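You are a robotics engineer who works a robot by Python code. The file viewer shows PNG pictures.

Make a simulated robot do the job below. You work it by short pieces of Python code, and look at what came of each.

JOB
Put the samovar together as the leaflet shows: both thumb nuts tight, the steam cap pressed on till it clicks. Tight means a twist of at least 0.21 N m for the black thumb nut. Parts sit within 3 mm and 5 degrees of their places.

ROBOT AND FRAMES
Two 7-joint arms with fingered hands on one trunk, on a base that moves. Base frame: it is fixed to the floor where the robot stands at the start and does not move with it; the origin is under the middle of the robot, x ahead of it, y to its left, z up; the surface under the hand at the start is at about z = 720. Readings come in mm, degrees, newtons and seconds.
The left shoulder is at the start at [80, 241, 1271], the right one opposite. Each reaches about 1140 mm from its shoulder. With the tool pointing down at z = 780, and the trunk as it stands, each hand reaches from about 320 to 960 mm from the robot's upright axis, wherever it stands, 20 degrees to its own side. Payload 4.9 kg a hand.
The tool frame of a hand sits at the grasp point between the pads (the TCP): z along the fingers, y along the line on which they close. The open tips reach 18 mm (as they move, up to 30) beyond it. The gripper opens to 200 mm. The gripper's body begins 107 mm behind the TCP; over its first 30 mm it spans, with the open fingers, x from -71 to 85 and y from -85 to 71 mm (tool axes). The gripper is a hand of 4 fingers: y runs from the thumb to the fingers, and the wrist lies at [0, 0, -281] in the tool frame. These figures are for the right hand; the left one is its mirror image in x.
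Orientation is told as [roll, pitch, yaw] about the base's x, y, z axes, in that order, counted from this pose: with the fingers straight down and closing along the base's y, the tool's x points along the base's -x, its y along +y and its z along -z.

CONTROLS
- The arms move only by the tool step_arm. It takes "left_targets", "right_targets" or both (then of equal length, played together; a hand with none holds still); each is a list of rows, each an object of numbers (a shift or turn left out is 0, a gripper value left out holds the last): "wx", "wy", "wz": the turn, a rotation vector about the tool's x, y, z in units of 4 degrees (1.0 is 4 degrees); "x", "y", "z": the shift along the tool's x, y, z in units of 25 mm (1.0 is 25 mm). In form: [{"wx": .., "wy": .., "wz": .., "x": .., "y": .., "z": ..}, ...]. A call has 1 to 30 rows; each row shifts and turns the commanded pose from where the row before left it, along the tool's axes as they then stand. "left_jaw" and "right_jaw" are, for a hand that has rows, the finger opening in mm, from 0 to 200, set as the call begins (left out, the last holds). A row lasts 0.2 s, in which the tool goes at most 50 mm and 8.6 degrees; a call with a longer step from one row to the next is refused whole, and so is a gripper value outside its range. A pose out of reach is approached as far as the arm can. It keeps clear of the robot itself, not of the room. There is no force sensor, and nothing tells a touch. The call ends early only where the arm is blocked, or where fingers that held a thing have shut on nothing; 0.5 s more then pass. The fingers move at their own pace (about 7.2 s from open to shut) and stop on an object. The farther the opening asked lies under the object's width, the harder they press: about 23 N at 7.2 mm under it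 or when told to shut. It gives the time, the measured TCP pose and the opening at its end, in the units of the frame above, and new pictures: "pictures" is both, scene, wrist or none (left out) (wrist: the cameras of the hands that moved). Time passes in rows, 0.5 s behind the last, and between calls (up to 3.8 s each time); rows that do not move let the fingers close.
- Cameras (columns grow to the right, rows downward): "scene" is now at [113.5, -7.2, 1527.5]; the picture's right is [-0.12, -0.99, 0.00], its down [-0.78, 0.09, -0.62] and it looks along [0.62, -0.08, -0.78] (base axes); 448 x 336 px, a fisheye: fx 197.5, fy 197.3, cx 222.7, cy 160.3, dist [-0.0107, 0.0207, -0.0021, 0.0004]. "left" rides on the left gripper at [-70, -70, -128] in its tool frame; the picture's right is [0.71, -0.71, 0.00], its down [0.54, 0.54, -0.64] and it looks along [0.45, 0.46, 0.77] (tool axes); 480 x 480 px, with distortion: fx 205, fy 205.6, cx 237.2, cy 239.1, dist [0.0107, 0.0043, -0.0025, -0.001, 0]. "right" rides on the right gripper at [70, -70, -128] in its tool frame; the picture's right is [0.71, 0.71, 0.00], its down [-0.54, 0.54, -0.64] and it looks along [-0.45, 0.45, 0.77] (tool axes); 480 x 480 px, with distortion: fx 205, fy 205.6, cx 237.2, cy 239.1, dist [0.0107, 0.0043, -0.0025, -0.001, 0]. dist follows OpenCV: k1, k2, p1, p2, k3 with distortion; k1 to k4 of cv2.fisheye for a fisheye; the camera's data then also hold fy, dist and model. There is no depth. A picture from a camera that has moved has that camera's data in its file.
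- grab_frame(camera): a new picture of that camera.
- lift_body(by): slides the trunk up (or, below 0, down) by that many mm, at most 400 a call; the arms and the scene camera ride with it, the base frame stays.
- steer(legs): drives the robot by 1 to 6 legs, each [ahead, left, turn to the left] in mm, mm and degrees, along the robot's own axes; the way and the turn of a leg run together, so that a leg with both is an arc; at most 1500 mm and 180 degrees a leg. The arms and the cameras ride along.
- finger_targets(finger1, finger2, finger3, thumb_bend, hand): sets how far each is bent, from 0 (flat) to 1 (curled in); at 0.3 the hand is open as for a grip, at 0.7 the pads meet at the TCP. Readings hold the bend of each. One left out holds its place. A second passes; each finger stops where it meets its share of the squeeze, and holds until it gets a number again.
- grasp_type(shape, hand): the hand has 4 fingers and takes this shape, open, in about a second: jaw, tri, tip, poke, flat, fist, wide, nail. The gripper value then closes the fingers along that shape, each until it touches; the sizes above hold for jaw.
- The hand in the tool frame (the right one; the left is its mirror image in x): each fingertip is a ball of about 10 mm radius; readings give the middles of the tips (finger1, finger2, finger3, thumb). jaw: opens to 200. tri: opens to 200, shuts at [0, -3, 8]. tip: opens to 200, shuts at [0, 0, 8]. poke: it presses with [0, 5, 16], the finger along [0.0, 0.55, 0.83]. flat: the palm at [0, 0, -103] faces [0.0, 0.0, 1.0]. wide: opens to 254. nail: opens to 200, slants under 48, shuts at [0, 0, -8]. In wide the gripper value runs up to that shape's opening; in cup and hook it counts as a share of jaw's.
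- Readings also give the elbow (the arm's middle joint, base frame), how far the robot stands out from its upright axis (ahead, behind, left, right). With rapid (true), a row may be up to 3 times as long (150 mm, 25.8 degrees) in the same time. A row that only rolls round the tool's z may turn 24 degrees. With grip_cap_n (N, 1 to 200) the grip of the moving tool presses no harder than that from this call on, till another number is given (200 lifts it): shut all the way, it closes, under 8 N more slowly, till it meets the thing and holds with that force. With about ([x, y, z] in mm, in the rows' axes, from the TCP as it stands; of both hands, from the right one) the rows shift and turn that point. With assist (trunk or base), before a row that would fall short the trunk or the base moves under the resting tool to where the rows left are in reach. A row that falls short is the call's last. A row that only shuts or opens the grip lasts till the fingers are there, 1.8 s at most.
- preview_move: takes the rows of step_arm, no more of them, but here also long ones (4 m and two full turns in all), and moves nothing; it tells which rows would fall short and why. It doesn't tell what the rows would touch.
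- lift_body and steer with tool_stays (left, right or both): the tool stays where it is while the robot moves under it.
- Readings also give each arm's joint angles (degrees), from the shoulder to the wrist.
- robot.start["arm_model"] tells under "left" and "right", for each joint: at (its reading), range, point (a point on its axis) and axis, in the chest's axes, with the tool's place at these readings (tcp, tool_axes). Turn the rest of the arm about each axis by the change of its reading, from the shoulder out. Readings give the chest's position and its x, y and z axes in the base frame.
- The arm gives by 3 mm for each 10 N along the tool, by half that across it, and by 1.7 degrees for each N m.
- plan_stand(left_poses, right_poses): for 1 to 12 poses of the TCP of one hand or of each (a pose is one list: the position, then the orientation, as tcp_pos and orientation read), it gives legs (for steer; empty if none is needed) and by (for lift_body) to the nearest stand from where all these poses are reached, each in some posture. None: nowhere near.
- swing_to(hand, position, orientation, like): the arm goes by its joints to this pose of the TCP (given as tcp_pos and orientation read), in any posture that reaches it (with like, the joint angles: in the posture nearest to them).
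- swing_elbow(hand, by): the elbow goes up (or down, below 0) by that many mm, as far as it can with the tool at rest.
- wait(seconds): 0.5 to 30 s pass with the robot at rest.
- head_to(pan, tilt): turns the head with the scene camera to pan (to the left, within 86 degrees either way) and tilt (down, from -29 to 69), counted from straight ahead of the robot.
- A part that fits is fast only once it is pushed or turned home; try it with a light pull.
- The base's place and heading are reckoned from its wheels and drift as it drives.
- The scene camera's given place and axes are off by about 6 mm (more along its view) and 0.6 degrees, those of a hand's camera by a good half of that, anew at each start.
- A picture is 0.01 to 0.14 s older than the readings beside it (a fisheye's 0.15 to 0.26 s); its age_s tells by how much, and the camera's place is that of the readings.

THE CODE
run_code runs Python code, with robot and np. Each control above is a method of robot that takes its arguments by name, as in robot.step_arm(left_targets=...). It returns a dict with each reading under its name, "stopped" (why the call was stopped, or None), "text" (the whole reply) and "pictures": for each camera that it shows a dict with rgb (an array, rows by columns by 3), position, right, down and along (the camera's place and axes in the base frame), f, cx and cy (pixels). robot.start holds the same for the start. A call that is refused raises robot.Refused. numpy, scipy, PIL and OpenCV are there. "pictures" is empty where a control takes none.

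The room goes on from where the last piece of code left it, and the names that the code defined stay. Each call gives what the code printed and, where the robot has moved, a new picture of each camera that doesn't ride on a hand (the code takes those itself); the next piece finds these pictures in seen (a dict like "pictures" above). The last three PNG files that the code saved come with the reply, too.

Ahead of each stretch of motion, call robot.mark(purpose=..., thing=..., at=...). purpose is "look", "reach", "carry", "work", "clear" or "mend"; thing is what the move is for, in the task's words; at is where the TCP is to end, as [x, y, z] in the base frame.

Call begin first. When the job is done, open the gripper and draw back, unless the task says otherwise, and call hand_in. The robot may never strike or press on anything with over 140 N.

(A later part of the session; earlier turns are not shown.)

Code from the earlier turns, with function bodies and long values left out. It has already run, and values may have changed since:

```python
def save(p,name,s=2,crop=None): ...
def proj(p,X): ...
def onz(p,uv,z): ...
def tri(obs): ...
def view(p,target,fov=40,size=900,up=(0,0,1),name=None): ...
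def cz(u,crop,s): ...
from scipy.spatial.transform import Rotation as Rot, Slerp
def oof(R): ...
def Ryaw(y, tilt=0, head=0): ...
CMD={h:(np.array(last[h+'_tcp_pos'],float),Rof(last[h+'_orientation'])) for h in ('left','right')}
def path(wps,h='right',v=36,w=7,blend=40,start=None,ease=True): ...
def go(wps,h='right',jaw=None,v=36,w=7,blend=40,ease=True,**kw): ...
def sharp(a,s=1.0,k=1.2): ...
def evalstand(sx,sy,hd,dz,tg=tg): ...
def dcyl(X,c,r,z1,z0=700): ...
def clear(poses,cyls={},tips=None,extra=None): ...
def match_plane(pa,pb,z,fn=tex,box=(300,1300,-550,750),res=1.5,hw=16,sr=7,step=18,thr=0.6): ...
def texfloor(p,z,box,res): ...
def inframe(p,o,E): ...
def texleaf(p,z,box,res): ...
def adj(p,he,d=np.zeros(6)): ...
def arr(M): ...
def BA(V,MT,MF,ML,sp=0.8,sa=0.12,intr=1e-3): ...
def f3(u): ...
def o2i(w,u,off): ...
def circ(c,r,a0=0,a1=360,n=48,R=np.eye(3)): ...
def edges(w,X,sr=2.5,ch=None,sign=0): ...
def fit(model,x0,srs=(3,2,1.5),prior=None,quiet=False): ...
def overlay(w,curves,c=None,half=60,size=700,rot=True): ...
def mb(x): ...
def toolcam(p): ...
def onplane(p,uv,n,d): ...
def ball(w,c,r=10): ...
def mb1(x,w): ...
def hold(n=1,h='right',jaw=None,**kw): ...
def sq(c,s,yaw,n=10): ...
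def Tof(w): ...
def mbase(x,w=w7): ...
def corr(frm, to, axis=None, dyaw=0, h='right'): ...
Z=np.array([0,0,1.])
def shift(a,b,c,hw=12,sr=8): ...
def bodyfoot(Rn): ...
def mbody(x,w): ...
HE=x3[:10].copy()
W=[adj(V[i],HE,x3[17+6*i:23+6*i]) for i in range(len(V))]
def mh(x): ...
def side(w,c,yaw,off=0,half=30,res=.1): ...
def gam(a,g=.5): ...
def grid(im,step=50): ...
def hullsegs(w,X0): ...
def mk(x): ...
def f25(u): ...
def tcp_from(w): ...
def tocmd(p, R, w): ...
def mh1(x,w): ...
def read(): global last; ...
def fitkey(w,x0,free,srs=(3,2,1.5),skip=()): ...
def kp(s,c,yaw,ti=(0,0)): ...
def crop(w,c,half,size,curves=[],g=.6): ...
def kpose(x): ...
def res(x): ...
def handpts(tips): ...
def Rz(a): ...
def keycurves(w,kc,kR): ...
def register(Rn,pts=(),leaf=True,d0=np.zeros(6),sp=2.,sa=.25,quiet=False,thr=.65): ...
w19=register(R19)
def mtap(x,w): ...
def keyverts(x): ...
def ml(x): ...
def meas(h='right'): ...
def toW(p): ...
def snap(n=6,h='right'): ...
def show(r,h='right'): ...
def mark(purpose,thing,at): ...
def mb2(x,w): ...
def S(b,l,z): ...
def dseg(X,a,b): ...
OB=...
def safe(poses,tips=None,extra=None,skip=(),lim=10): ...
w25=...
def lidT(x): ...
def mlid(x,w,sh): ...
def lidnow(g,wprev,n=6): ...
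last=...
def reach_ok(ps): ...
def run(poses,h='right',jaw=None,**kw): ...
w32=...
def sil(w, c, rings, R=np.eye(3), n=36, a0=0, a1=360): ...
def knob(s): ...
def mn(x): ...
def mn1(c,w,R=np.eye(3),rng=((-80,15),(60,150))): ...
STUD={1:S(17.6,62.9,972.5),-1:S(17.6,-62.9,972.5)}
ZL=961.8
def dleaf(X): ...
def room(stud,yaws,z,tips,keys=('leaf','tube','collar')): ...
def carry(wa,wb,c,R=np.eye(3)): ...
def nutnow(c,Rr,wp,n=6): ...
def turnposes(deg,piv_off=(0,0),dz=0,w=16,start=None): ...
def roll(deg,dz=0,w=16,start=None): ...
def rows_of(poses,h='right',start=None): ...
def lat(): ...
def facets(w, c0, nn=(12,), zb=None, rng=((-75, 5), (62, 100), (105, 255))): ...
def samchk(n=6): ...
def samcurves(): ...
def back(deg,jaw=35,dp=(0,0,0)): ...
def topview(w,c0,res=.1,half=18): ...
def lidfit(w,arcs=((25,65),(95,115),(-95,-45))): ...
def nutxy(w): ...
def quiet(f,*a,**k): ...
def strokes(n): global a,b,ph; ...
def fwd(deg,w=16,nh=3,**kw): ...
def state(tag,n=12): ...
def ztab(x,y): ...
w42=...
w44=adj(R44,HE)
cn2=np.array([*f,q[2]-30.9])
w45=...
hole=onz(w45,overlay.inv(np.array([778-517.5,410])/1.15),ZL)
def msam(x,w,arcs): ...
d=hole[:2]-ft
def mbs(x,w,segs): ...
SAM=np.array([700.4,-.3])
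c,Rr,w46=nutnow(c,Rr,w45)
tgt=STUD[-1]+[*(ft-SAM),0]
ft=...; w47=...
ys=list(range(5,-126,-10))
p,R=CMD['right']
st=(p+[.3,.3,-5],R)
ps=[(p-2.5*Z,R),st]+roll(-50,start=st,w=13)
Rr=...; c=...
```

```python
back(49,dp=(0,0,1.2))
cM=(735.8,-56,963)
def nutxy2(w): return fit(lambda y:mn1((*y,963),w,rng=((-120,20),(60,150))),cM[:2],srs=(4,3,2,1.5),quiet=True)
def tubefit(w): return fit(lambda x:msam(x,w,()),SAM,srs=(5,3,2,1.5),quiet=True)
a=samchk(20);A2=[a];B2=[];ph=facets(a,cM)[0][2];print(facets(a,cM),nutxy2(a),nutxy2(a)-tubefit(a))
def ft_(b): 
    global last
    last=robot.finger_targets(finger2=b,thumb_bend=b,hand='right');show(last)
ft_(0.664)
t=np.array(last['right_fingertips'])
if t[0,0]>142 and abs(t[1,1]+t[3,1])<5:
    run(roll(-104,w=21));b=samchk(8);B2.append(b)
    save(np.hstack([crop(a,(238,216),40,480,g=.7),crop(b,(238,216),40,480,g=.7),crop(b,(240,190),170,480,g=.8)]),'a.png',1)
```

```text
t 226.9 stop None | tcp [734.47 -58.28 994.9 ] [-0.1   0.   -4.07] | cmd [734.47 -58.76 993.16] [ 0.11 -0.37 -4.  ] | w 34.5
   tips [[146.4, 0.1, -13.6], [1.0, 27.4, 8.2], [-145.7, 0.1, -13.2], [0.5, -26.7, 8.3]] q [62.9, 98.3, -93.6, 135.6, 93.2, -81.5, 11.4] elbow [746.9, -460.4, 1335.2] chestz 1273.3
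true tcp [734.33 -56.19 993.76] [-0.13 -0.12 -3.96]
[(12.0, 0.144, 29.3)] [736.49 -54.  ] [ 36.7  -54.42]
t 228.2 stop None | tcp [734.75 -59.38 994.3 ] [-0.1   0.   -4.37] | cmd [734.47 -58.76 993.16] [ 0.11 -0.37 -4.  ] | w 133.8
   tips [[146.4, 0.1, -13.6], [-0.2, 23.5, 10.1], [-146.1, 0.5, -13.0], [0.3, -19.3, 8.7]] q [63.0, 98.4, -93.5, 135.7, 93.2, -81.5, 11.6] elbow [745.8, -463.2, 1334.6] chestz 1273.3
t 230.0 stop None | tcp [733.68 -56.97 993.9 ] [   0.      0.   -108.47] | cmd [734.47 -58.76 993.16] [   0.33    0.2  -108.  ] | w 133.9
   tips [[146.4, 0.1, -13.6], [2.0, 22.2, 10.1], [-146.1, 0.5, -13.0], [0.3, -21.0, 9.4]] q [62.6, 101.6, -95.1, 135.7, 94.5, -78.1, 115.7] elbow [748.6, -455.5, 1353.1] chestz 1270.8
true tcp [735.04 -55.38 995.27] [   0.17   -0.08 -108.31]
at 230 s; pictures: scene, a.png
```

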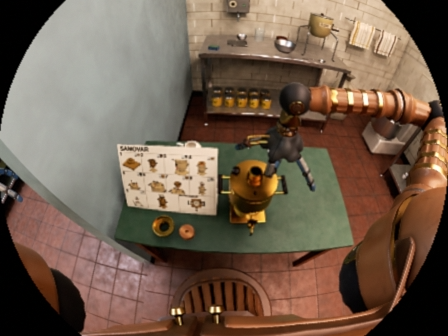

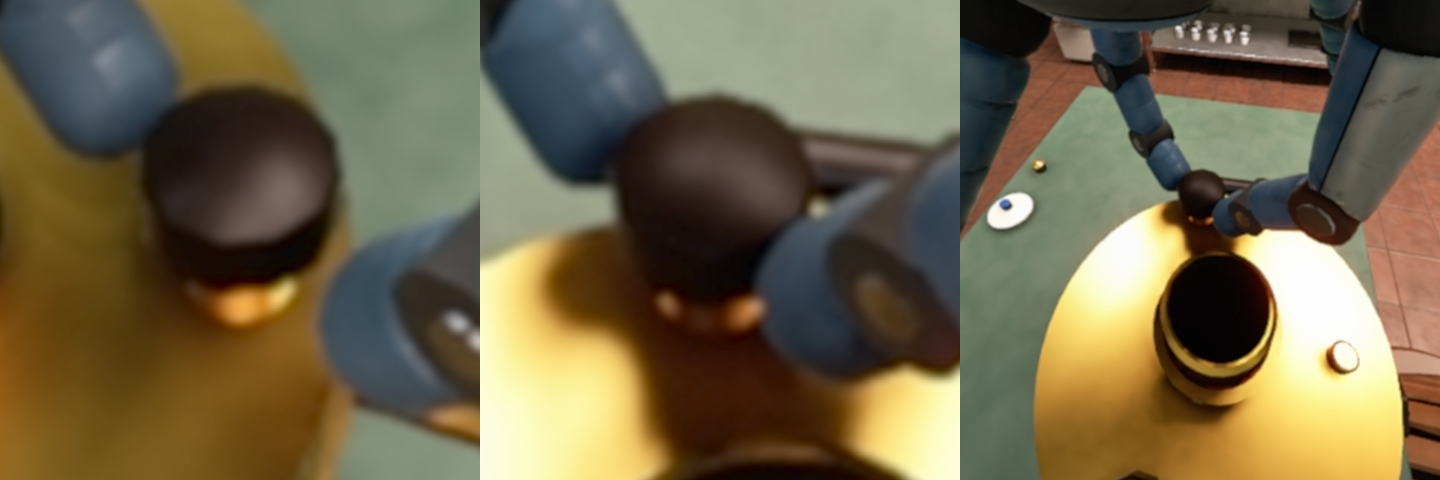

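```python
DP=[np.array([1.2,.9,0])]
def back2():
    global a,ph
    quiet(ft_,0.63);p,R=CMD['right'];st=(p+DP[0],R)
    quiet(run,([st] if DP[0].any() else [])+roll(104,w=23,start=st));DP[0]=np.zeros(3)
    a=quiet(samchk,20);A2.append(a);f=facets(a,cM)[0];l=tubefit(a);n=nutxy2(a);dev=(f[2]-ph+103+15)%30-15;ph=f[2]
    print(len(A2)-1,'phase',f,'dev',round(dev,1),'nut-tube',n-l,'along',round((n-l)@[.755,.656],2),'tube',l,'tcp',tcp_from(a)[0],last['right_fingertips'][1],last['right_fingertips'][3]);return dev,l
def fwd2():
    global b
    quiet(ft_,0.664);quiet(run,roll(-104,w=21));print('   stroke',last['right_fingertips'][1],last['right_fingertips'][3],round(oof(meas()[1])[2],2))
back2()
for k in range(3):
    fwd2();dev,l=back2()
    if abs(dev)>7 or np.linalg.norm(l-SAM)>2.5: break
save(np.hstack([grid(gam(side(w,(736,-55,975),41,0,30,.2),.6),25) for w in A2[-5:]]),'b.png',1)
```

```text
1 phase (12.0, 0.19, 20.0) dev 3.7 nut-tube [ 36.4  -54.55] along -8.3 tube [699.88  -0.11] tcp [736.24 -55.97 993.67] [0.1, 27.2, 8.5] [0.0, -26.7, 7.3]
   stroke [0.1, 21.1, 9.0] [0.0, -20.8, 7.2] -108.27
2 phase (12.0, 0.168, 13.7) dev 6.7 nut-tube [ 36.27 -54.77] along -8.54 tube [700.21   0.4 ] tcp [735.46 -55.48 994.01] [-0.6, 27.8, 7.9] [-0.8, -26.8, 7.6]
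   stroke [0.8, 20.8, 8.7] [0.5, -21.9, 9.5] -108.37
3 phase (12.0, 0.068, 22.5) dev -8.2 nut-tube [ 36.23 -54.91] along -8.67 tube [700.08   0.21] tcp [735.32 -56.69 993.71] [0.5, 27.1, 8.9] [0.5, -26.5, 8.4]
at 244 s; pictures: scene, b.png
```

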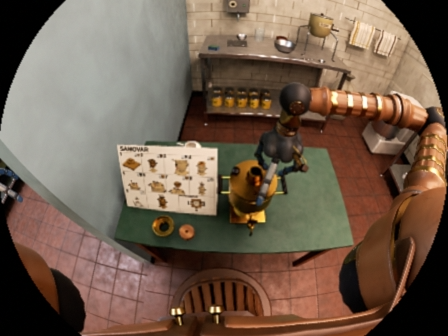

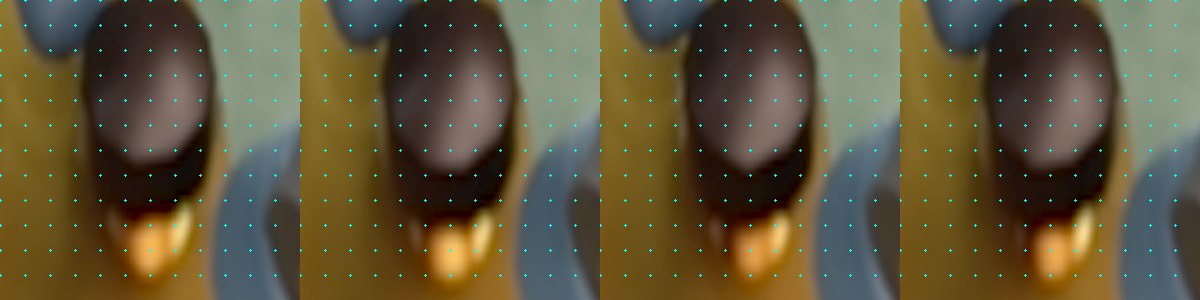

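```python
for k in range(9):
    if k==3: DP[0]=np.array([0,0,-1.3])
    fwd2();dev,l=back2()
    if np.linalg.norm(l-SAM)>2.5: break
save(np.hstack([grid(gam(side(w,(736,-55,975),41,0,30,.2),.6),25) for w in A2[-5:]]),'b.png',1)
```

```text
stroke [0.3, 23.4, 9.4] [-0.3, -21.6, 9.2] -108.17
4 phase (12.0, 0.158, 19.3) dev 9.8 nut-tube [ 35.89 -55.19] along -9.11 tube [700.25   0.4 ] tcp [736.25 -55.24 994.18] [0.2, 26.8, 8.3] [-0.3, -26.9, 8.8]
   stroke [1.9, 22.0, 8.9] [0.1, -20.4, 7.1] -108.37
5 phase (12.0, 0.184, 11.8) dev 5.5 nut-tube [ 36.09 -55.03] along -8.86 tube [700.17   0.24] tcp [735.09 -56.21 993.36] [0.3, 27.0, 8.3] [0.7, -28.3, 8.0]
   stroke [-1.4, 21.6, 9.3] [0.7, -20.6, 9.4] -108.27
6 phase (12.0, 0.066, 29.0) dev 0.2 nut-tube [ 35.9  -55.16] along -9.08 tube [700.07   0.27] tcp [735.14 -55.94 994.11] [-0.7, 26.8, 8.9] [-0.2, -27.7, 7.9]
   stroke [2.5, 20.4, 9.9] [-0.2, -21.0, 9.1] -108.17
7 phase (12.0, 0.151, 22.7) dev 6.7 nut-tube [ 35.65 -55.27] along -9.34 tube [699.94   0.13] tcp [735.24 -55.67 992.13] [0.2, 28.6, 8.8] [0.6, -27.2, 7.7]
   stroke [-1.3, 20.9, 9.0] [0.1, -21.6, 8.7] -108.27
8 phase (12.0, 0.184, 11.8) dev 2.1 nut-tube [ 35.54 -55.37] along -9.49 tube [699.93   0.46] tcp [735.02 -56.12 992.58] [0.8, 27.4, 8.5] [0.3, -27.4, 8.6]
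   stroke [-2.2, 21.2, 9.4] [-0.3, -20.8, 8.1] -108.27
9 phase (12.0, 0.096, 1.3) dev 2.5 nut-tube [ 35.33 -55.83] along -9.95 tube [700.1    0.17] tcp [735.3 -56.3 992.1] [0.1, 26.6, 7.3] [-0.7, -27.2, 7.2]
   stroke [-4.1, 22.1, 9.3] [-0.2, -20.3, 8.4] -108.37
10 phase (12.0, 0.093, 0.0) dev 11.7 nut-tube [ 35.96 -55.19] along -9.06 tube [700.4   -0.25] tcp [735.35 -56.17 992.25] [0.2, 26.8, 8.4] [0.5, -27.5, 8.3]
   stroke [3.6, 22.6, 9.3] [-0.4, -20.3, 8.5] -108.27
11 phase (12.0, 0.145, 19.8) dev 2.8 nut-tube [ 35.79 -54.99] along -9.05 tube [699.98  -0.7 ] tcp [734.9  -55.94 991.84] [0.1, 26.9, 7.8] [0.8, -27.5, 8.3]
   stroke [0.5, 21.5, 8.0] [-0.7, -22.8, 8.3] -108.07
12 phase (12.0, 0.142, 16.7) dev 9.9 nut-tube [ 35.83 -55.54] along -9.39 tube [700.32  -0.16] tcp [735.68 -56.1  992.23] [0.4, 27.2, 8.6] [-0.4, -27.1, 7.2]
at 296 s; pictures: scene, b.png
```

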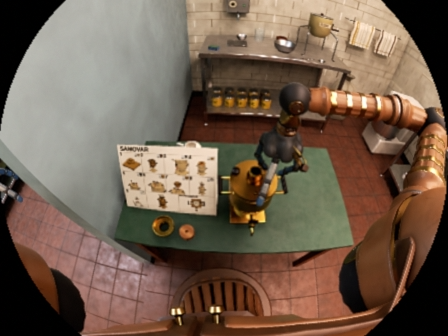

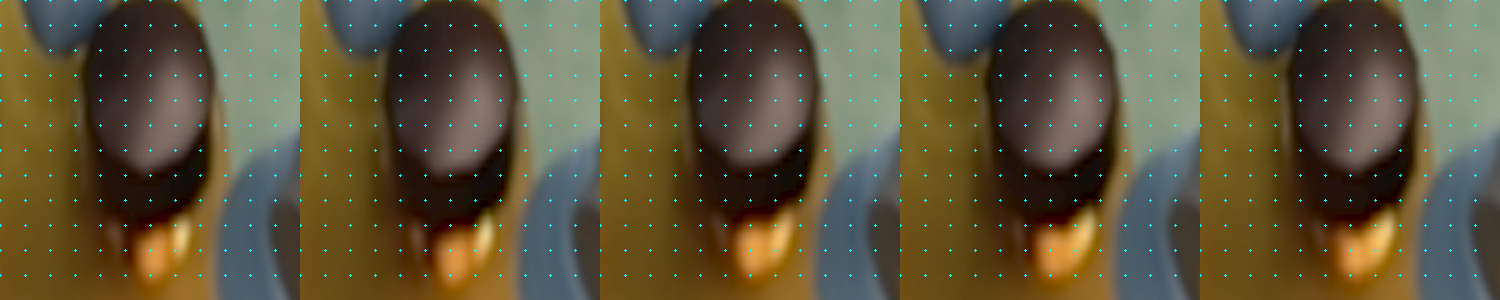

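```python
def hfit(w,l,s_=-1):
    def m(y):
        Rr=Rz(y[0])@Rot.from_euler('y',90,degrees=True).as_matrix();c=np.r_[l+(Rz(y[0])@[0,s_*y[1],0])[:2],923]
        return [(w,sil(w,c,[(y[2],-y[3]),(y[2],y[3])],Rr,n,a_,b_),(0,1,0),1) for n,a_,b_ in ((14,-9,9),(14,171,189),(30,-165,-15),(16,40,140))]
    return fit(m,[16.4,118,8.5,46],srs=(5,3,2,1.5),quiet=True),m
def height2(w):
    l=tubefit(w);y,m=hfit(w,l);st=l+(Rz(y[0])@[17.6,-62.9,0])[:2];n=nutxy2(w);d=np.r_[n,988]-w['position'];u=d[:2]/np.linalg.norm(d[:2])
    return y,963+(n-st)@u*(-d[2])/np.linalg.norm(d[:2]),m
for w in A2:
    y,z,m=height2(w);print(y,round(z,2))
save(crop(w,(200,170),100,800,[k[1] for k in m(y)],g=.8),'a.png',1)
```

```text
[ 17.25 118.39   8.54  36.98] 964.64
[ 17.04 118.22   8.55 132.98] 964.56
[ 16.96 118.42   8.53  43.66] 964.37
[ 16.95 118.53   8.55  42.99] 964.17
[ 17.05 118.42   8.54 429.26] 963.45
[ 17.21 118.37   8.54  41.81] 963.54
[ 17.5  118.45   8.55  36.94] 962.79
[ 17.28 118.25   8.54  42.2 ] 962.77
[ 17.28 118.39   8.56  42.  ] 962.58
[ 17.51 118.44   8.55  36.98] 961.58
[  18.33  118.18    8.54 -384.04] 961.55
[ 18.3  117.84   8.52  40.23] 961.62
[ 18.56 118.32   8.54  37.02] 960.73
at 296 s; pictures: a.png
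```

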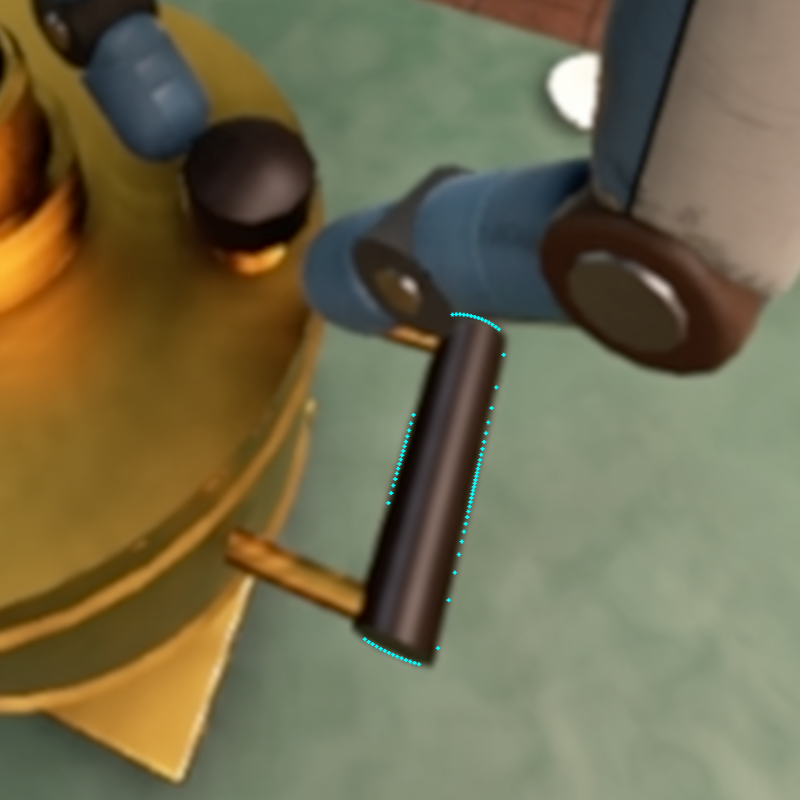

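```python
fwd2();dev,l=back2();print(height2(a)[:2])
cN=(735.8,-55.5,960)
def firm(deg=50):
    quiet(run,[CMD['right']]*2+roll(-deg,w=8),jaw=13,grip_cap_n=200)
    s1=state('loaded',10)
    quiet(hold,1,jaw=35)
    s2=state('open',10)
    d=oof(tcp_from(s1)[1])[2]-oof(tcp_from(s2)[1])[2];print('spring-back',round(d,2),'deg',round(d/1.7,2),'Nm','tube',tubefit(s2));return d,s1,s2
d,s1,s2=firm()
save(np.hstack([crop(s1,(238,216),40,480,g=.7),crop(s2,(238,216),40,480,g=.7),crop(s2,(240,170),170,480,g=.8)]),'a.png',1)
```

```text
stroke [3.0, 21.7, 9.8] [0.6, -19.5, 9.0] -108.27
13 phase (12.0, 0.159, 11.5) dev 7.8 nut-tube [ 35.55 -55.45] along -9.54 tube [700.01  -0.3 ] tcp [734.95 -56.28 992.11] [-0.6, 27.9, 9.2] [0.1, -28.2, 9.6]
(array([ 18.57, 118.06,   8.53,  36.8 ]), np.float64(960.5192694952959))
loaded yaw true -54.41 read -54.37 cmd -54.0 tcp [736.41 -54.27 992.67] [2.4, 22.5, 8.0] [-0.3, -17.8, 7.3] facets [(12.0, 0.145, 22.2)]
open yaw true -54.19 read -54.17 cmd -54.0 tcp [736.36 -55.52 993.14] [0.1, 27.2, 8.4] [0.0, -26.5, 8.4] facets [(12.0, 0.151, 21.5)]
spring-back -0.22 deg -0.13 Nm tube [701.83   0.51]
at 306 s; pictures: scene, a.png
```

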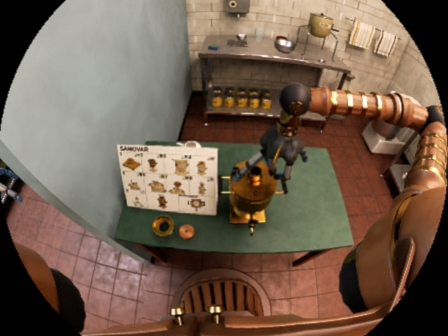

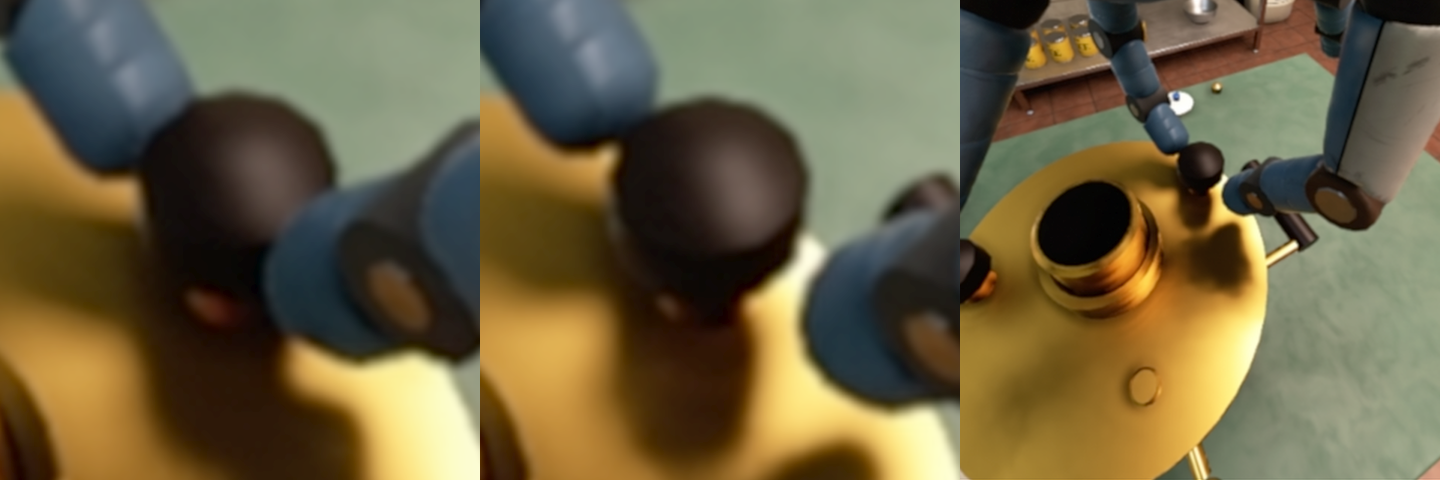

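```python
dp=(1.5,2.0,-.8)
for k in range(4):
    quiet(back,50,dp=dp);dp=(0,0,0)
    a=state('start',16);A2.append(a);y,z,_=height2(a);print('   body yaw',round(y[0],2),'height',round(z,2),'tube',tubefit(a))
    d,s1,s2=firm()
    if d>.25 or np.linalg.norm(tubefit(s2)-[701.8,.5])>2.5: break
save(np.hstack([crop(s1,(238,216),40,480,g=.7),crop(s2,(238,216),40,480,g=.7),crop(s2,(240,170),170,480,g=.8)]),'a.png',1)
```

```text
start yaw true -3.75 read -3.67 cmd -4.0 tcp [737.47 -52.88 991.65] [0.1, 27.0, 8.9] [0.0, -26.5, 8.4] facets [(12.0, 0.16, 21.0)]
   body yaw 18.54 height 960.06 tube [700.33  -0.04]
loaded yaw true -53.78 read -53.97 cmd -54.0 tcp [739.31 -53.4  991.6 ] [0.5, 18.6, 5.5] [-0.5, -21.2, 6.8] facets [(12.0, 0.087, 4.0)]
open yaw true -53.81 read -53.77 cmd -54.0 tcp [739.01 -53.26 992.27] [-0.1, 25.4, 7.2] [0.0, -25.9, 6.8] facets [(12.0, 0.084, 27.8)]
spring-back 0.03 deg 0.02 Nm tube [702.43   0.78]
start yaw true -3.66 read -3.57 cmd -4.0 tcp [736.66 -53.79 991.13] [0.3, 27.5, 8.3] [-0.3, -27.6, 8.0] facets [(12.0, 0.08, 29.7)]
   body yaw 18.45 height 959.83 tube [700.65  -0.14]
loaded yaw true -53.66 read -53.57 cmd -54.0 tcp [738.29 -53.26 990.98] [0.9, 19.7, 6.0] [0.3, -21.0, 6.1] facets [(12.0, 0.153, 16.9)]
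open yaw true -54.18 read -54.17 cmd -54.0 tcp [737.76 -53.62 993.33] [1.0, 23.1, 5.8] [0.5, -23.5, 6.0] facets [(12.0, 0.145, 15.4)]
spring-back 0.51 deg 0.3 Nm tube [702.69   0.85]
at 317 s; pictures: scene, a.png
```

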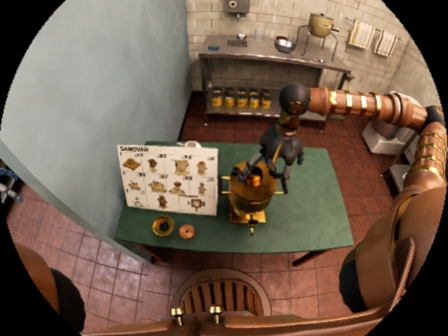

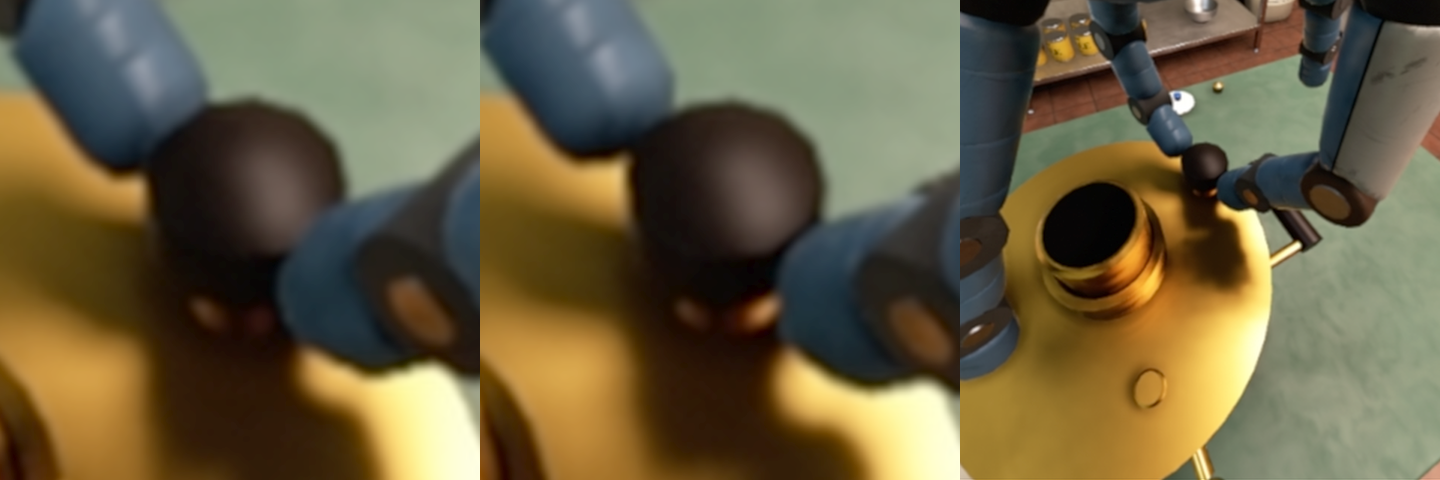

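```python
def onemore(dp):
    global a,d,s1,s2
    quiet(back,50,dp=dp)
    a=state('start',16);A2.append(a);y,z,_=height2(a);print('   body yaw',round(y[0],2),'height',round(z,2),'tube',tubefit(a))
    d,s1,s2=firm()
    save(np.hstack([crop(s1,(238,216),40,480,g=.7),crop(s2,(238,216),40,480,g=.7),crop(s2,(240,170),170,480,g=.8)]),'a.png',1)
onemore((-.3,-.3,-1.2))
```

```text
start yaw true -3.79 read -3.87 cmd -4.0 tcp [737.87 -55.15 990.71] [-0.3, 25.7, 8.2] [-0.1, -25.2, 7.8] facets [(12.0, 0.165, 16.7)]
   body yaw 18.41 height 960.2 tube [700.69   0.23]
loaded yaw true -53.71 read -53.67 cmd -54.0 tcp [738.   -55.   990.54] [4.3, 20.7, 5.8] [-0.4, -20.6, 6.1] facets [(12.0, 0.143, 6.1)]
open yaw true -53.83 read -53.77 cmd -54.0 tcp [737.57 -53.59 991.43] [4.3, 23.5, 5.6] [-0.1, -23.6, 7.2] facets [(12.0, 0.183, 9.8)]
spring-back 0.12 deg 0.07 Nm tube [701.59   1.15]
at 322 s; pictures: scene, a.png
```

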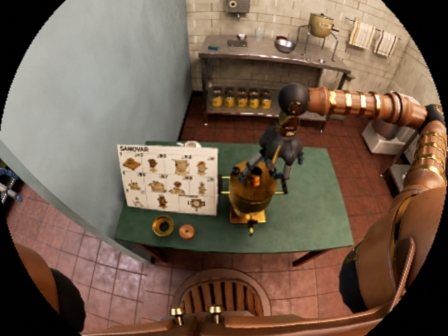

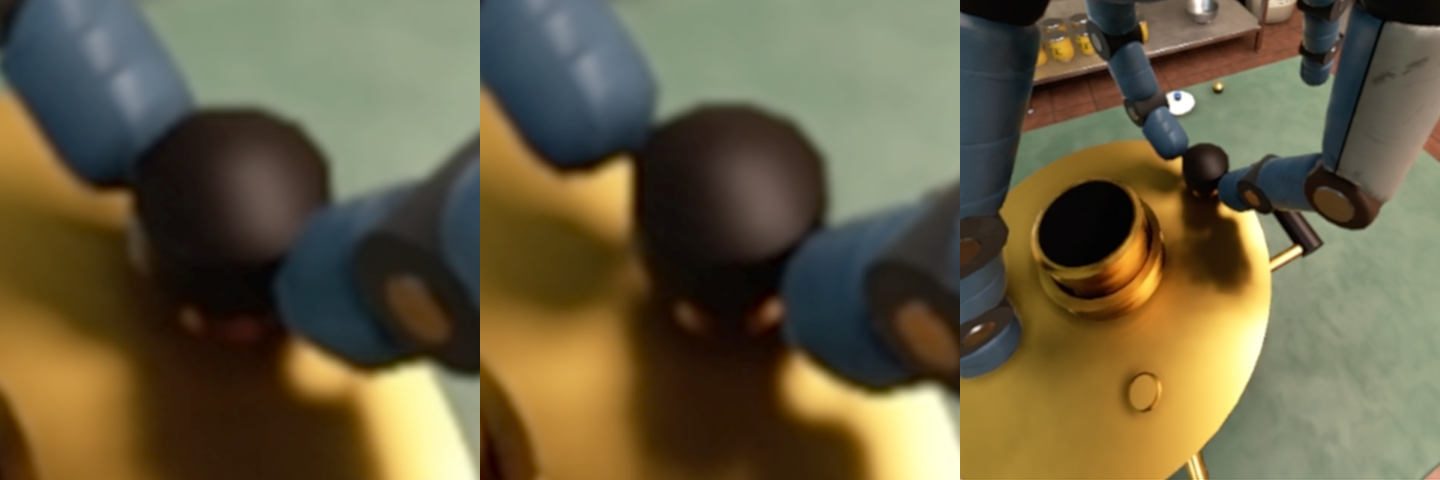

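```python
onemore((0,.3,0))
for w in (A2[0],A2[-3],A2[-2],A2[-1]): fit(lambda x:mbs(x,w,((1,28,40),(2,1,12),(2,24,36))),[703,-2,17.3],srs=(3,2,1.5))
```

```text
start yaw true -3.77 read -3.77 cmd -4.0 tcp [737.67 -53.42 990.38] [1.2, 25.5, 7.8] [0.5, -26.0, 8.2] facets [(12.0, 0.158, 9.9)]
   body yaw 17.22 height 960.2 tube [700.01   0.33]
loaded yaw true -53.2 read -53.07 cmd -54.0 tcp [739.94 -55.27 991.42] [7.5, 19.3, 5.3] [0.1, -19.9, 6.6] facets [(12.0, 0.101, 11.3)]
open yaw true -53.9 read -53.87 cmd -54.0 tcp [738.91 -53.   990.79] [7.3, 22.3, 5.7] [0.2, -23.7, 7.0] facets [(12.0, 0.192, 16.0)]
spring-back 0.71 deg 0.42 Nm tube [702.04   1.23]
fit [703.1   -1.88  17.22] n 35 mad 0.23
fit [704.17  -2.52  16.67] n 35 mad 0.46
fit [703.34  -2.08  17.15] n 34 mad 0.37
fit [703.24  -2.54  17.34] n 33 mad 0.35
at 328 s; pictures: scene, a.png
```

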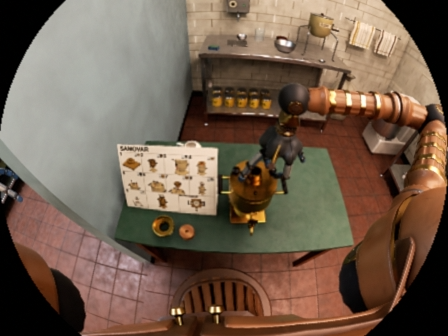

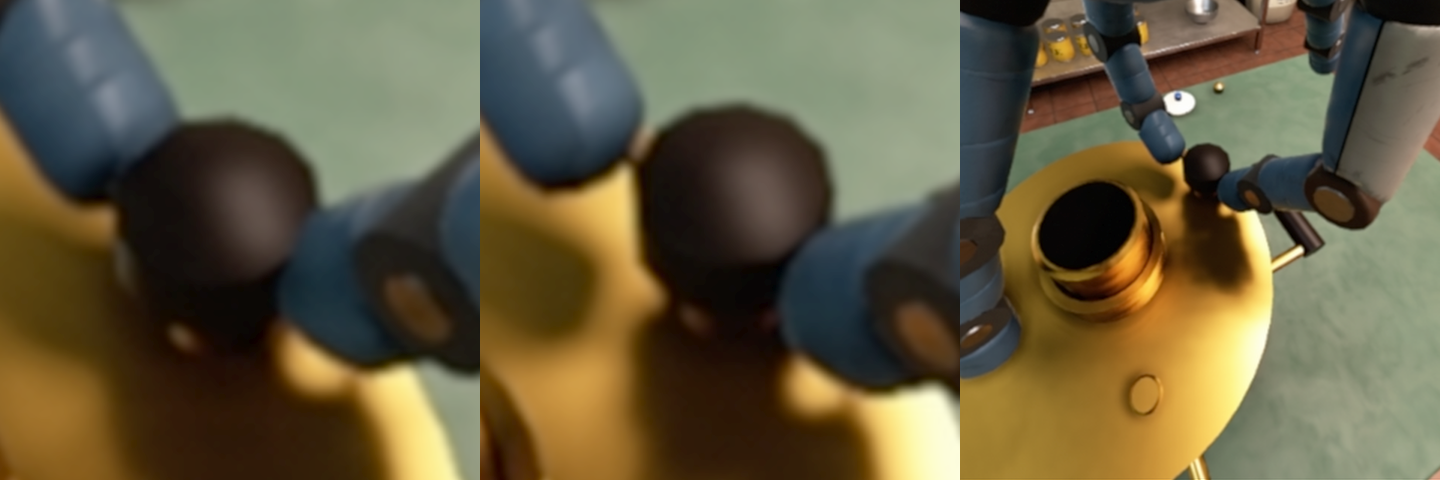

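```python
SAM=np.array([701.,.5]);SY=17.0
STUD={1:S(17.6,62.9,972.5),-1:S(17.6,-62.9,972.5)};TAP=S(-122.3,0,847.2);print(STUD)
OB['nutR']=lambda X:dcyl(X,STUD[-1],13,993,960)
p,R=CMD['right'];Rs=Ryaw(-32)
off=p-tcp_from(s2)[0];print(off)
tp=np.array([*STUD[1][:2],991.3])+[-1.4,-1.8,1.0]
ps=path([(p+52*Z,R),(tp+50*Z,Rs),(tp,Rs)],v=24,blend=18)
mark('reach','thumb nut',tp)
tipO=[[146,0,-13],[0,27.5,8],[-146,0,-13],[0,-27.5,8]]
room(STUD[1],list(range(-28,-70,-4)),991,[[115,0,6],[0,20.6,8],[-115,0,6],[0,-20.6,8]],('tube','nutR'))
if safe(ps,tips=tipO,lim=1)&reach_ok(ps):
    run(ps)
    cN=(*STUD[1][:2],960);a=state('start',16)
    f=fit(lambda y:mn1((*y,960),a),cN[:2],srs=(5,3,2,1.5))
    save(np.hstack([crop(a,(238,216),40,480,g=.7),crop(a,(240,170),170,480,g=.8)]),'a.png',1)
```

```text
{1: array([699.44,  65.8 , 972.5 ]), -1: array([736.22, -54.51, 972.5 ])}
[-2.04 -2.85 -0.93]
tube [1, 4, 6, 9, 12, 15, 18, 20, 23, 22, 18]
nutR [69, 61, 53, 45, 38, 30, 22, 14, 6, -1, -7]
12 rows; hand {'leaf': (57, 11), 'body': (12, 11), 'tube': (2, 11), 'handles': (47, 11), 'collar': (4, 11), 'nutL': (2, 10), 'nutR': (4, 0)} arm {} jmargin 12 q [ 44.  99. -95. 129.  94. -81.  52.]
t 330.5 stop None | tcp [695.9   64.18 993.5 ] [ -0.6    0.2  -31.87] | cmd [698.04  64.   992.3 ] [  0.   0. -32.] | w 35.6
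   tips [[145.6, -0.5, -12.6], [-0.1, 26.2, 7.0], [-145.5, 0.7, -11.9], [0.2, -26.7, 7.8]] q [43.7, 98.5, -94.2, 129.6, 94.3, -81.5, 52.3] elbow [801.2, -323.0, 1336.8] chestz 1271.9
start yaw true -31.87 read -31.87 cmd -32.0 tcp [697.66  65.99 993.42] [-0.1, 26.2, 7.0] [0.2, -26.7, 7.8] facets [(12.0, 0.147, 29.3)]
fit [699.66  65.17] n 38 mad 0.14
at 330 s; pictures: scene, a.png
```

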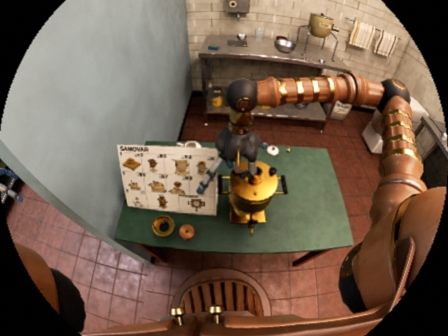

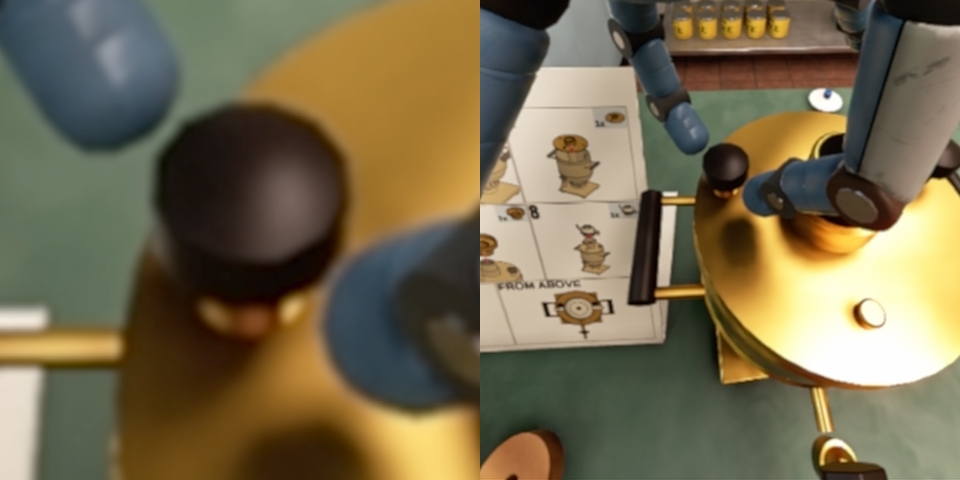

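```python
mark('work','thumb nut',(699.4,65.2,991))
p,R=CMD['right'];st=(p+[1.7,-.8,-2.2],R)
quiet(run,[st],)
d,s1,s2=firm(28)
save(np.hstack([crop(s1,(238,216),40,480,g=.7),crop(s2,(238,216),40,480,g=.7),crop(s2,(240,170),170,480,g=.8)]),'a.png',1)
```

```text
loaded yaw true -59.27 read -59.37 cmd -60.0 tcp [701.26  63.69 989.93] [8.9, 18.4, 5.9] [0.6, -19.8, 5.6] facets [(12.0, 0.193, 27.7)]
open yaw true -59.84 read -59.87 cmd -60.0 tcp [701.45  65.44 991.44] [9.1, 23.3, 5.1] [0.3, -23.7, 7.1] facets [(12.0, 0.197, 29.6)]
spring-back 0.57 deg 0.34 Nm tube [701.7   -1.03]
at 335 s; pictures: scene, a.png
```

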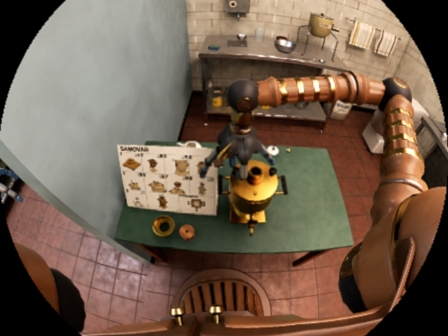

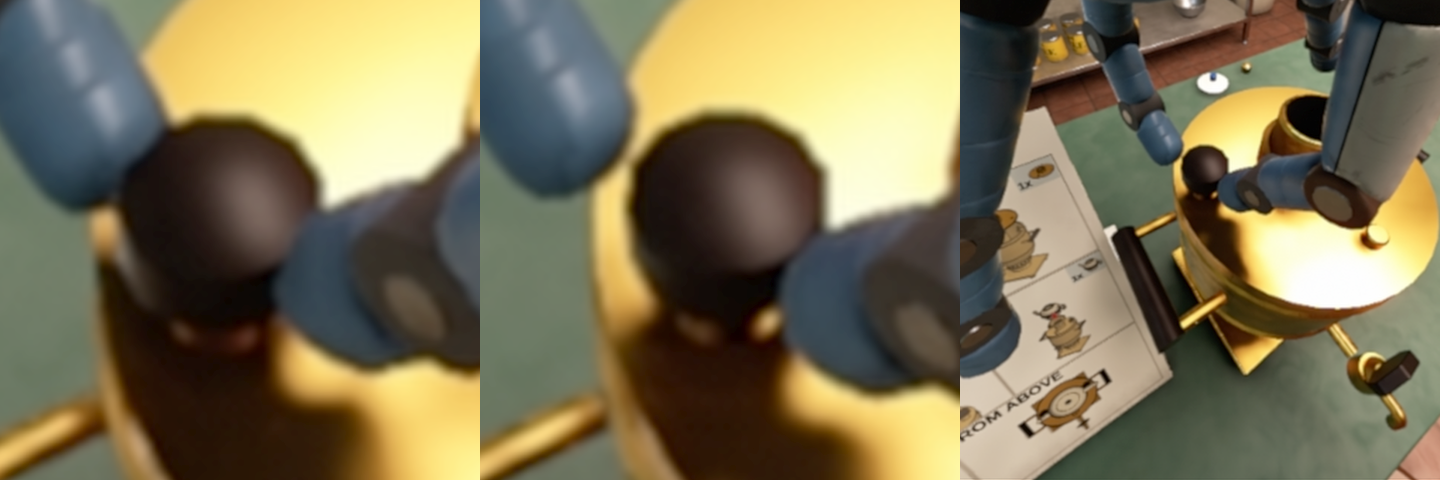

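```python
crop(w25,(240,200),170,1000);u25=overlay.inv((459,122))
t=tri([(w25,u25),(W[3],f3((829,180))),(W[4],f3((541,403))),(W[1],cz((293,612),(0,0),2.5))]);print(t);CAP=t[0]
OB['potlid']=lambda X:dcyl(X,(1078,-56),36,752)
p,R=CMD['right'];Rn=Ryaw(-40)
ps=path([(p+62*Z,R),((860,-10,1052),Ryaw(-52)),((1085,-135,870),Rn),((*CAP[:2],780),Rn)],v=38,blend=25)
mark('clear','thumb nut',p+62*Z)
if safe(ps,tips=[[125,0,0],[0,27,8],[-125,0,0],[0,-27,8]],lim=1)&reach_ok(ps):
    mark('reach','steam cap',(*CAP[:2],740))
    run(ps,jaw=38)
    R50=snap(12);w50=register(R50,leaf=False);print(tcp_from(w50)[0],oof(tcp_from(w50)[1]))
    CV=[view(w,CAP,fov=f,size=400) for w,f in ((w50,14),(w25,8),(w42,10),(W[3],5),(w32,5),(w19,4))]
    save(gam(np.vstack([np.hstack([v['rgb'] for v in CV[:3]]),np.hstack([v['rgb'] for v in CV[3:]])]),.7),'a.png',1)
```

```text
(array([1108.85, -144.44,  732.14]), [array([0.2, 0.2]), array([-0.1,  0.3]), array([-0.1, -0.1]), array([ 0.2, -0.2])])
19 rows; hand {'leaf': (67, 0), 'body': (24, 0), 'tube': (22, 0), 'handles': (60, 0), 'table': (40, 18), 'collar': (19, 0), 'nutL': (3, 0), 'nutR': (8, 0), 'potlid': (30, 18)} arm {} jmargin 18 q [  49.   80. -103.   63.   87.  -73.   -9.]
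t 338.7 stop None | tcp [1107.7  -142.47  776.9 ] [ -0.3    0.3  -39.87] | cmd [1108.85 -144.44  780.  ] [  0.   0. -40.] | w 37.8
   tips [[142.8, -0.2, -11.7], [0.4, 27.0, 8.0], [-145.3, 0.4, -13.7], [-0.4, -28.4, 7.6]] q [49.6, 79.3, -103.0, 64.1, 86.1, -73.9, -8.7] elbow [787.7, -366.2, 1176.4] chestz 1270.1
reg table 2 leaf 0 d [ 0.22 -0.09 -0.2  -0.01 -0.01  0.02] sd [0.89 0.92 1.71 0.23 0.23 0.25] mad 0.15 []
[1108.25 -142.12  778.35] [ -0.16   0.29 -39.92]
at 339 s; pictures: scene, a.png
```

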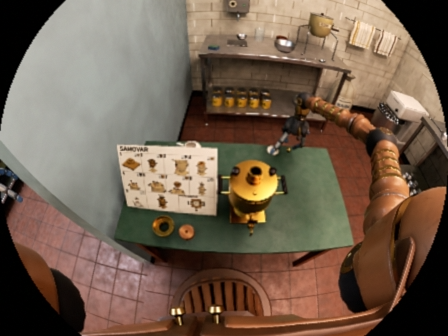

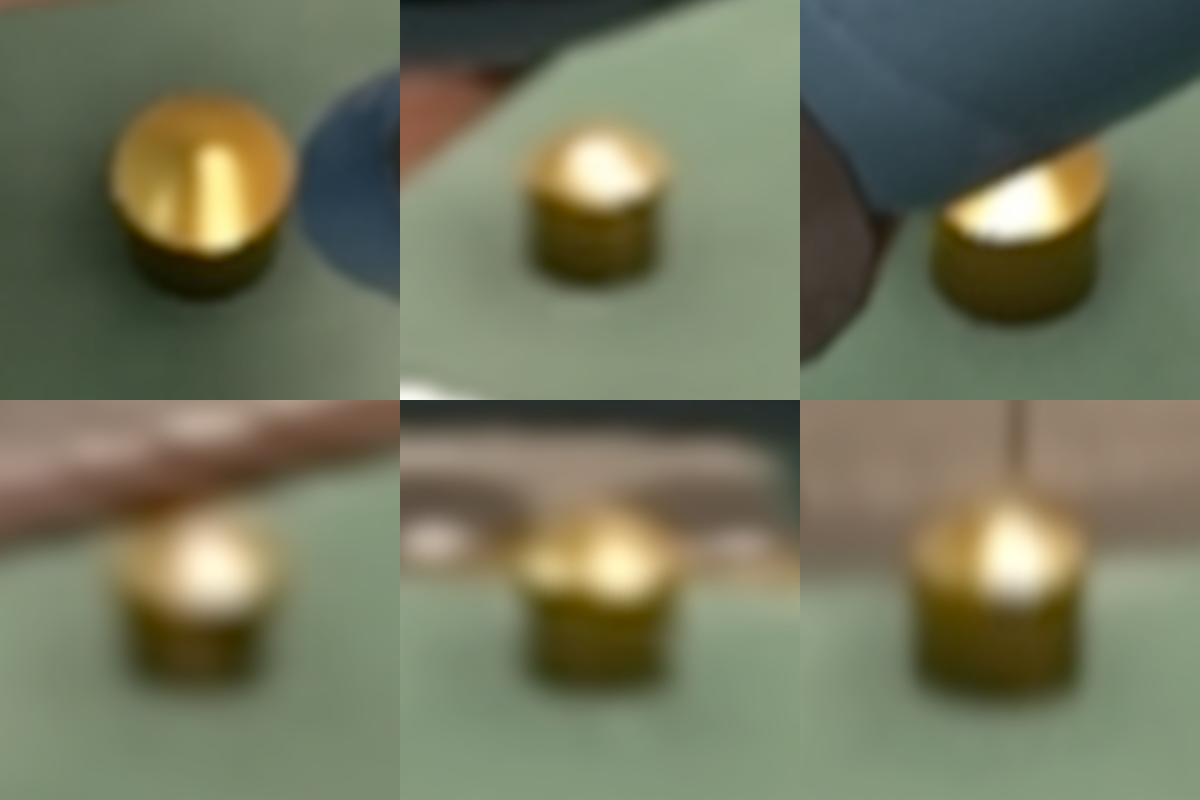

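```python
def capr(s): return [(s[0],0),(s[1],s[2]),(0,s[3])]
def mc(x):
    k=capr(x[3:]);return [(w,sil(w,x[:3],k,a0=a_,a1=b_),None) for w,a_,b_ in ((w50,-50,250),(w25,0,360),(w42,80,290),(w19,75,285),(W[3],60,300))]
xc=fit(mc,[1108.8,-144.4,721.5,9.7,10.3,14,20]);CK=capr(xc[3:])
def mc1(c,w,R=np.eye(3),rng=((-70,10),(70,215))): return [(w,sil(w,c,CK,R,20,a_,b_),None) for a_,b_ in rng]
f=fit(lambda y:mc1((*y,xc[2]),w50,rng=((-50,250),)),xc[:2])
p,R=tocmd((*f,xc[2]+20),Rn,w50)
go([(p+12*Z,R),(p,R)],jaw=33,v=14,blend=8)
R51=snap(8);w51=adj(R51,HE);q,Q=tcp_from(w51);print(q,oof(Q))
f3_=fit(lambda y:mc1(y,w51,rng=((-110,10),(70,215))),[*f,xc[2]],srs=(5,3,2,1.5));print('in tool',Q.T@(f3_-q))
f=fit(lambda y:mc1((*y,xc[2]),w51),f3_[:2]);print('in tool',Q.T@([*f,xc[2]]-q))
save(np.hstack([crop(w50,proj(w50,CAP)[0],25,500,[mc(xc)[0][1]],g=.7),crop(w51,(238,222),45,500,[m[1] for m in mc1((*f,xc[2]),w51)],g=.7)]),'a.png',1)
```

```text
fit [1110.61 -144.4   721.64   10.77   10.25   15.14   18.72] n 164 mad 0.24
fit [1110.65 -144.19] n 20 mad 0.17
t 340.1 stop None | tcp [1110.16 -146.2   740.8 ] [ -0.2    0.2  -39.87] | cmd [1111.25 -146.51  743.29] [  0.16  -0.29 -40.08] | w 33.0
   tips [[145.8, 0.1, -13.2], [0.4, 25.7, 8.6], [-145.3, 0.4, -13.7], [-0.4, -26.5, 7.6]] q [48.4, 77.1, -104.6, 60.8, 85.6, -71.1, -10.2] elbow [783.8, -354.7, 1159.9] chestz 1270.1
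[1110.27 -145.6   741.82] [ -0.11   0.12 -40.04]
fit [1108.94 -144.97  725.08] n 34 mad 0.17
in tool [ 1.4  -0.34 16.74]
fit [1111.43 -145.13] n 36 mad 0.13
in tool [-0.62  1.15 20.17]
at 340 s; pictures: scene, a.png
```

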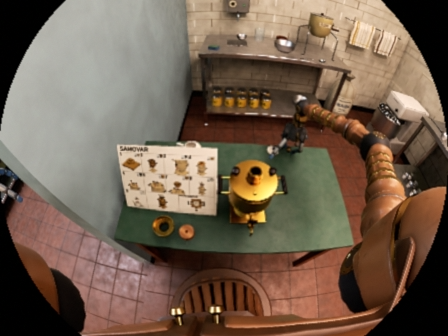

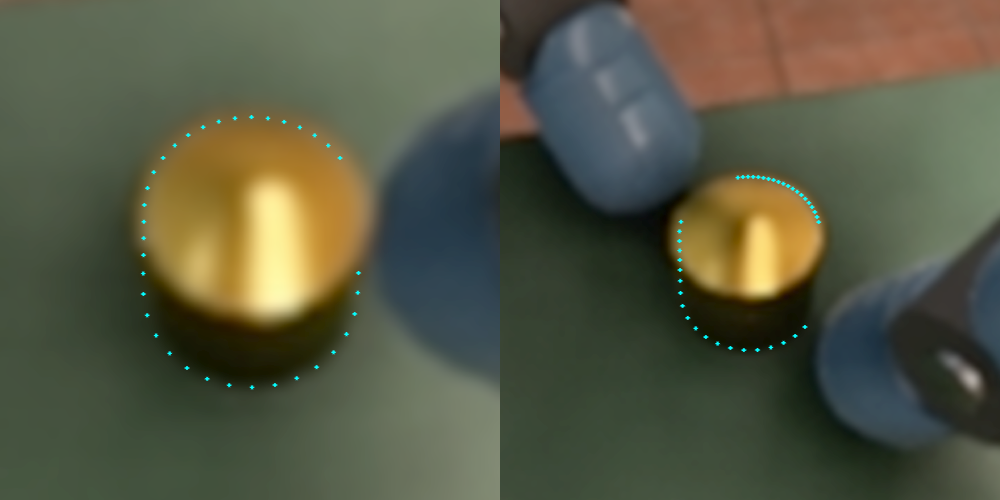

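```python
p,R=CMD['right'];p=p+[.3,.3,-.8]
run([(p,R),(p,R),(p,R)],jaw=12,grip_cap_n=12)
R52=snap(8);w52=adj(R52,HE);q,Q=tcp_from(w52)
def mtop(y,w,r=None,R=np.eye(3),z=None): 
    c=np.array([y[0],y[1],y[2] if z is None else z]);d=c-w['position'];h=np.degrees(np.arctan2(d[1],d[0]))
    return [(w,circ(c,y[-1] if r is None else r,h+a_,h+b_,20,R),(1,0,0),0) for a_,b_ in ((-85,10),(70,215))]
fA=fit(lambda y:mtop([y[0],y[1],y[2],y[3]],w50)+mtop([y[0],y[1],y[2],y[3]],w51),[1110.6,-144.4,737,11])
f=fit(lambda y:mtop(y,w52,z=737.),[*q[:2],11]);ctop=np.array([f[0],f[1],737.]);RC=f[2];print('top in tool',Q.T@(ctop-q))
SY=16.3;VENT=S(-57.5,0,970);print(VENT)
mark('carry','steam cap',(*VENT[:2],982))
Rs=Ryaw(5);CMD['right']=(CMD['right'][0]+[0,0,-1.5],CMD['right'][1]);p,R=CMD['right']
ps=path([(p+70*Z,R),((830,-70,1052),Ryaw(-8)),((*VENT[:2],1052),Rs),((*VENT[:2],1004),Rs)],v=34,blend=35)
room(VENT,list(range(-15,36,10)),981,[[115,0,6],[0,18.6,8],[-115,0,6],[0,-18.6,8]],('tube','collar','nutR','nutL'))
ok=16<last['right_gripper_width']<26 and np.linalg.norm(f[:2]-q[:2])<2.5
if ok and safe(ps,extra=[(0,0,12,11)],skip=('table',),lim=8)&reach_ok(ps):
    run(ps)
    R53=snap(12);w53=register(R53);q,Q=tcp_from(w53);print(q,oof(Q))
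    save(np.hstack([crop(w52,(238,210),40,500,g=.7),crop(w53,(238,210),40,500,g=.8),crop(w53,(240,180),170,500,g=.8)]),'a.png',1)
```

```text
t 342.0 stop None | tcp [1110.15 -146.7   739.7 ] [ -0.2    0.2  -39.97] | cmd [1111.55 -146.21  742.49] [  0.16  -0.29 -40.08] | w 19.5
   tips [[123.9, -0.1, 2.6], [0.3, 16.8, 6.7], [-123.4, 0.2, 2.5], [-0.3, -18.3, 7.5]] q [48.3, 77.0, -104.5, 60.6, 85.6, -71.1, -10.3] elbow [784.8, -355.8, 1161.8] chestz 1270.0
fit [1107.49 -145.    741.77   10.4 ] n 80 mad 0.12
fit [1110.9  -146.04   10.91] n 39 mad 0.12
top in tool [-0.08  0.73  4.31]
[645.81 -15.64 970.  ]
tube [15, 21, 15, 13, 14, 19]
collar [10, 15, 18, 16, 17, 15]
nutR [-2, 12, 28, 44, 48, 41]
nutL [33, 38, 44, 50, 34, 18]
22 rows; hand {'body': (18, 10), 'tube': (22, 17), 'handles': (48, 9), 'collar': (19, 21), 'nutL': (53, 21), 'nutR': (7, 11), 'potlid': (16, 0)} arm {} jmargin 4 q [ 53.  99. -92. 143.  94. -82.  20.]
at 342 s; pictures: scene
```

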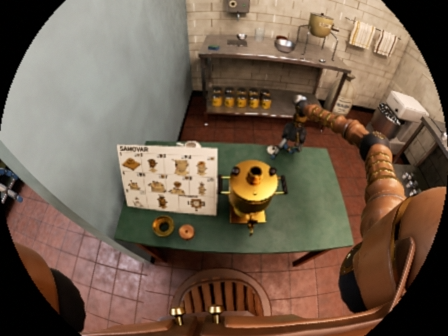

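```python
ps=path([(p+70*Z,R),((900,-85,1054),Ryaw(-12)),((*VENT[:2],1054),Rs),((*VENT[:2],1002),Rs)],v=34,blend=35)
if safe(ps,extra=[(0,0,8,11)],skip=('table',),lim=8)&reach_ok(ps):
    run(ps)
    R53=snap(12);w53=register(R53);q,Q=tcp_from(w53);print(q,oof(Q))
    save(np.hstack([crop(w52,(238,215),40,500,g=.7),crop(w53,(238,215),40,500,g=.9),crop(w53,(240,180),170,500,g=.8)]),'a.png',1)
```

```text
23 rows; hand {'body': (21, 22), 'tube': (24, 21), 'handles': (58, 22), 'collar': (19, 22), 'nutL': (52, 22), 'nutR': (36, 22), 'potlid': (16, 0)} arm {} jmargin 4 q [ 53.  99. -92. 143.  94. -81.  20.]
t 347.8 stop None | tcp [ 646.68  -14.04 1003.  ] [-0.2   0.7   4.93] | cmd [ 645.81  -15.64 1002.  ] [0. 0. 5.] | w 19.5
   tips [[116.4, -0.6, 5.7], [0.3, 16.8, 6.7], [-117.0, -0.2, 5.9], [-0.3, -18.3, 7.5]] q [53.7, 99.0, -91.6, 142.9, 94.6, -81.7, 19.0] elbow [778.8, -394.6, 1338.3] chestz 1271.2
reg table 102 leaf 129 d [ 1.62  0.42  0.01  0.07  0.03 -0.09] sd [0.44 0.5  0.31 0.06 0.07 0.02] mad 0.06 []
[ 648.08  -13.27 1002.76] [0.03 0.65 4.95]
at 348 s; pictures: scene, a.png
```

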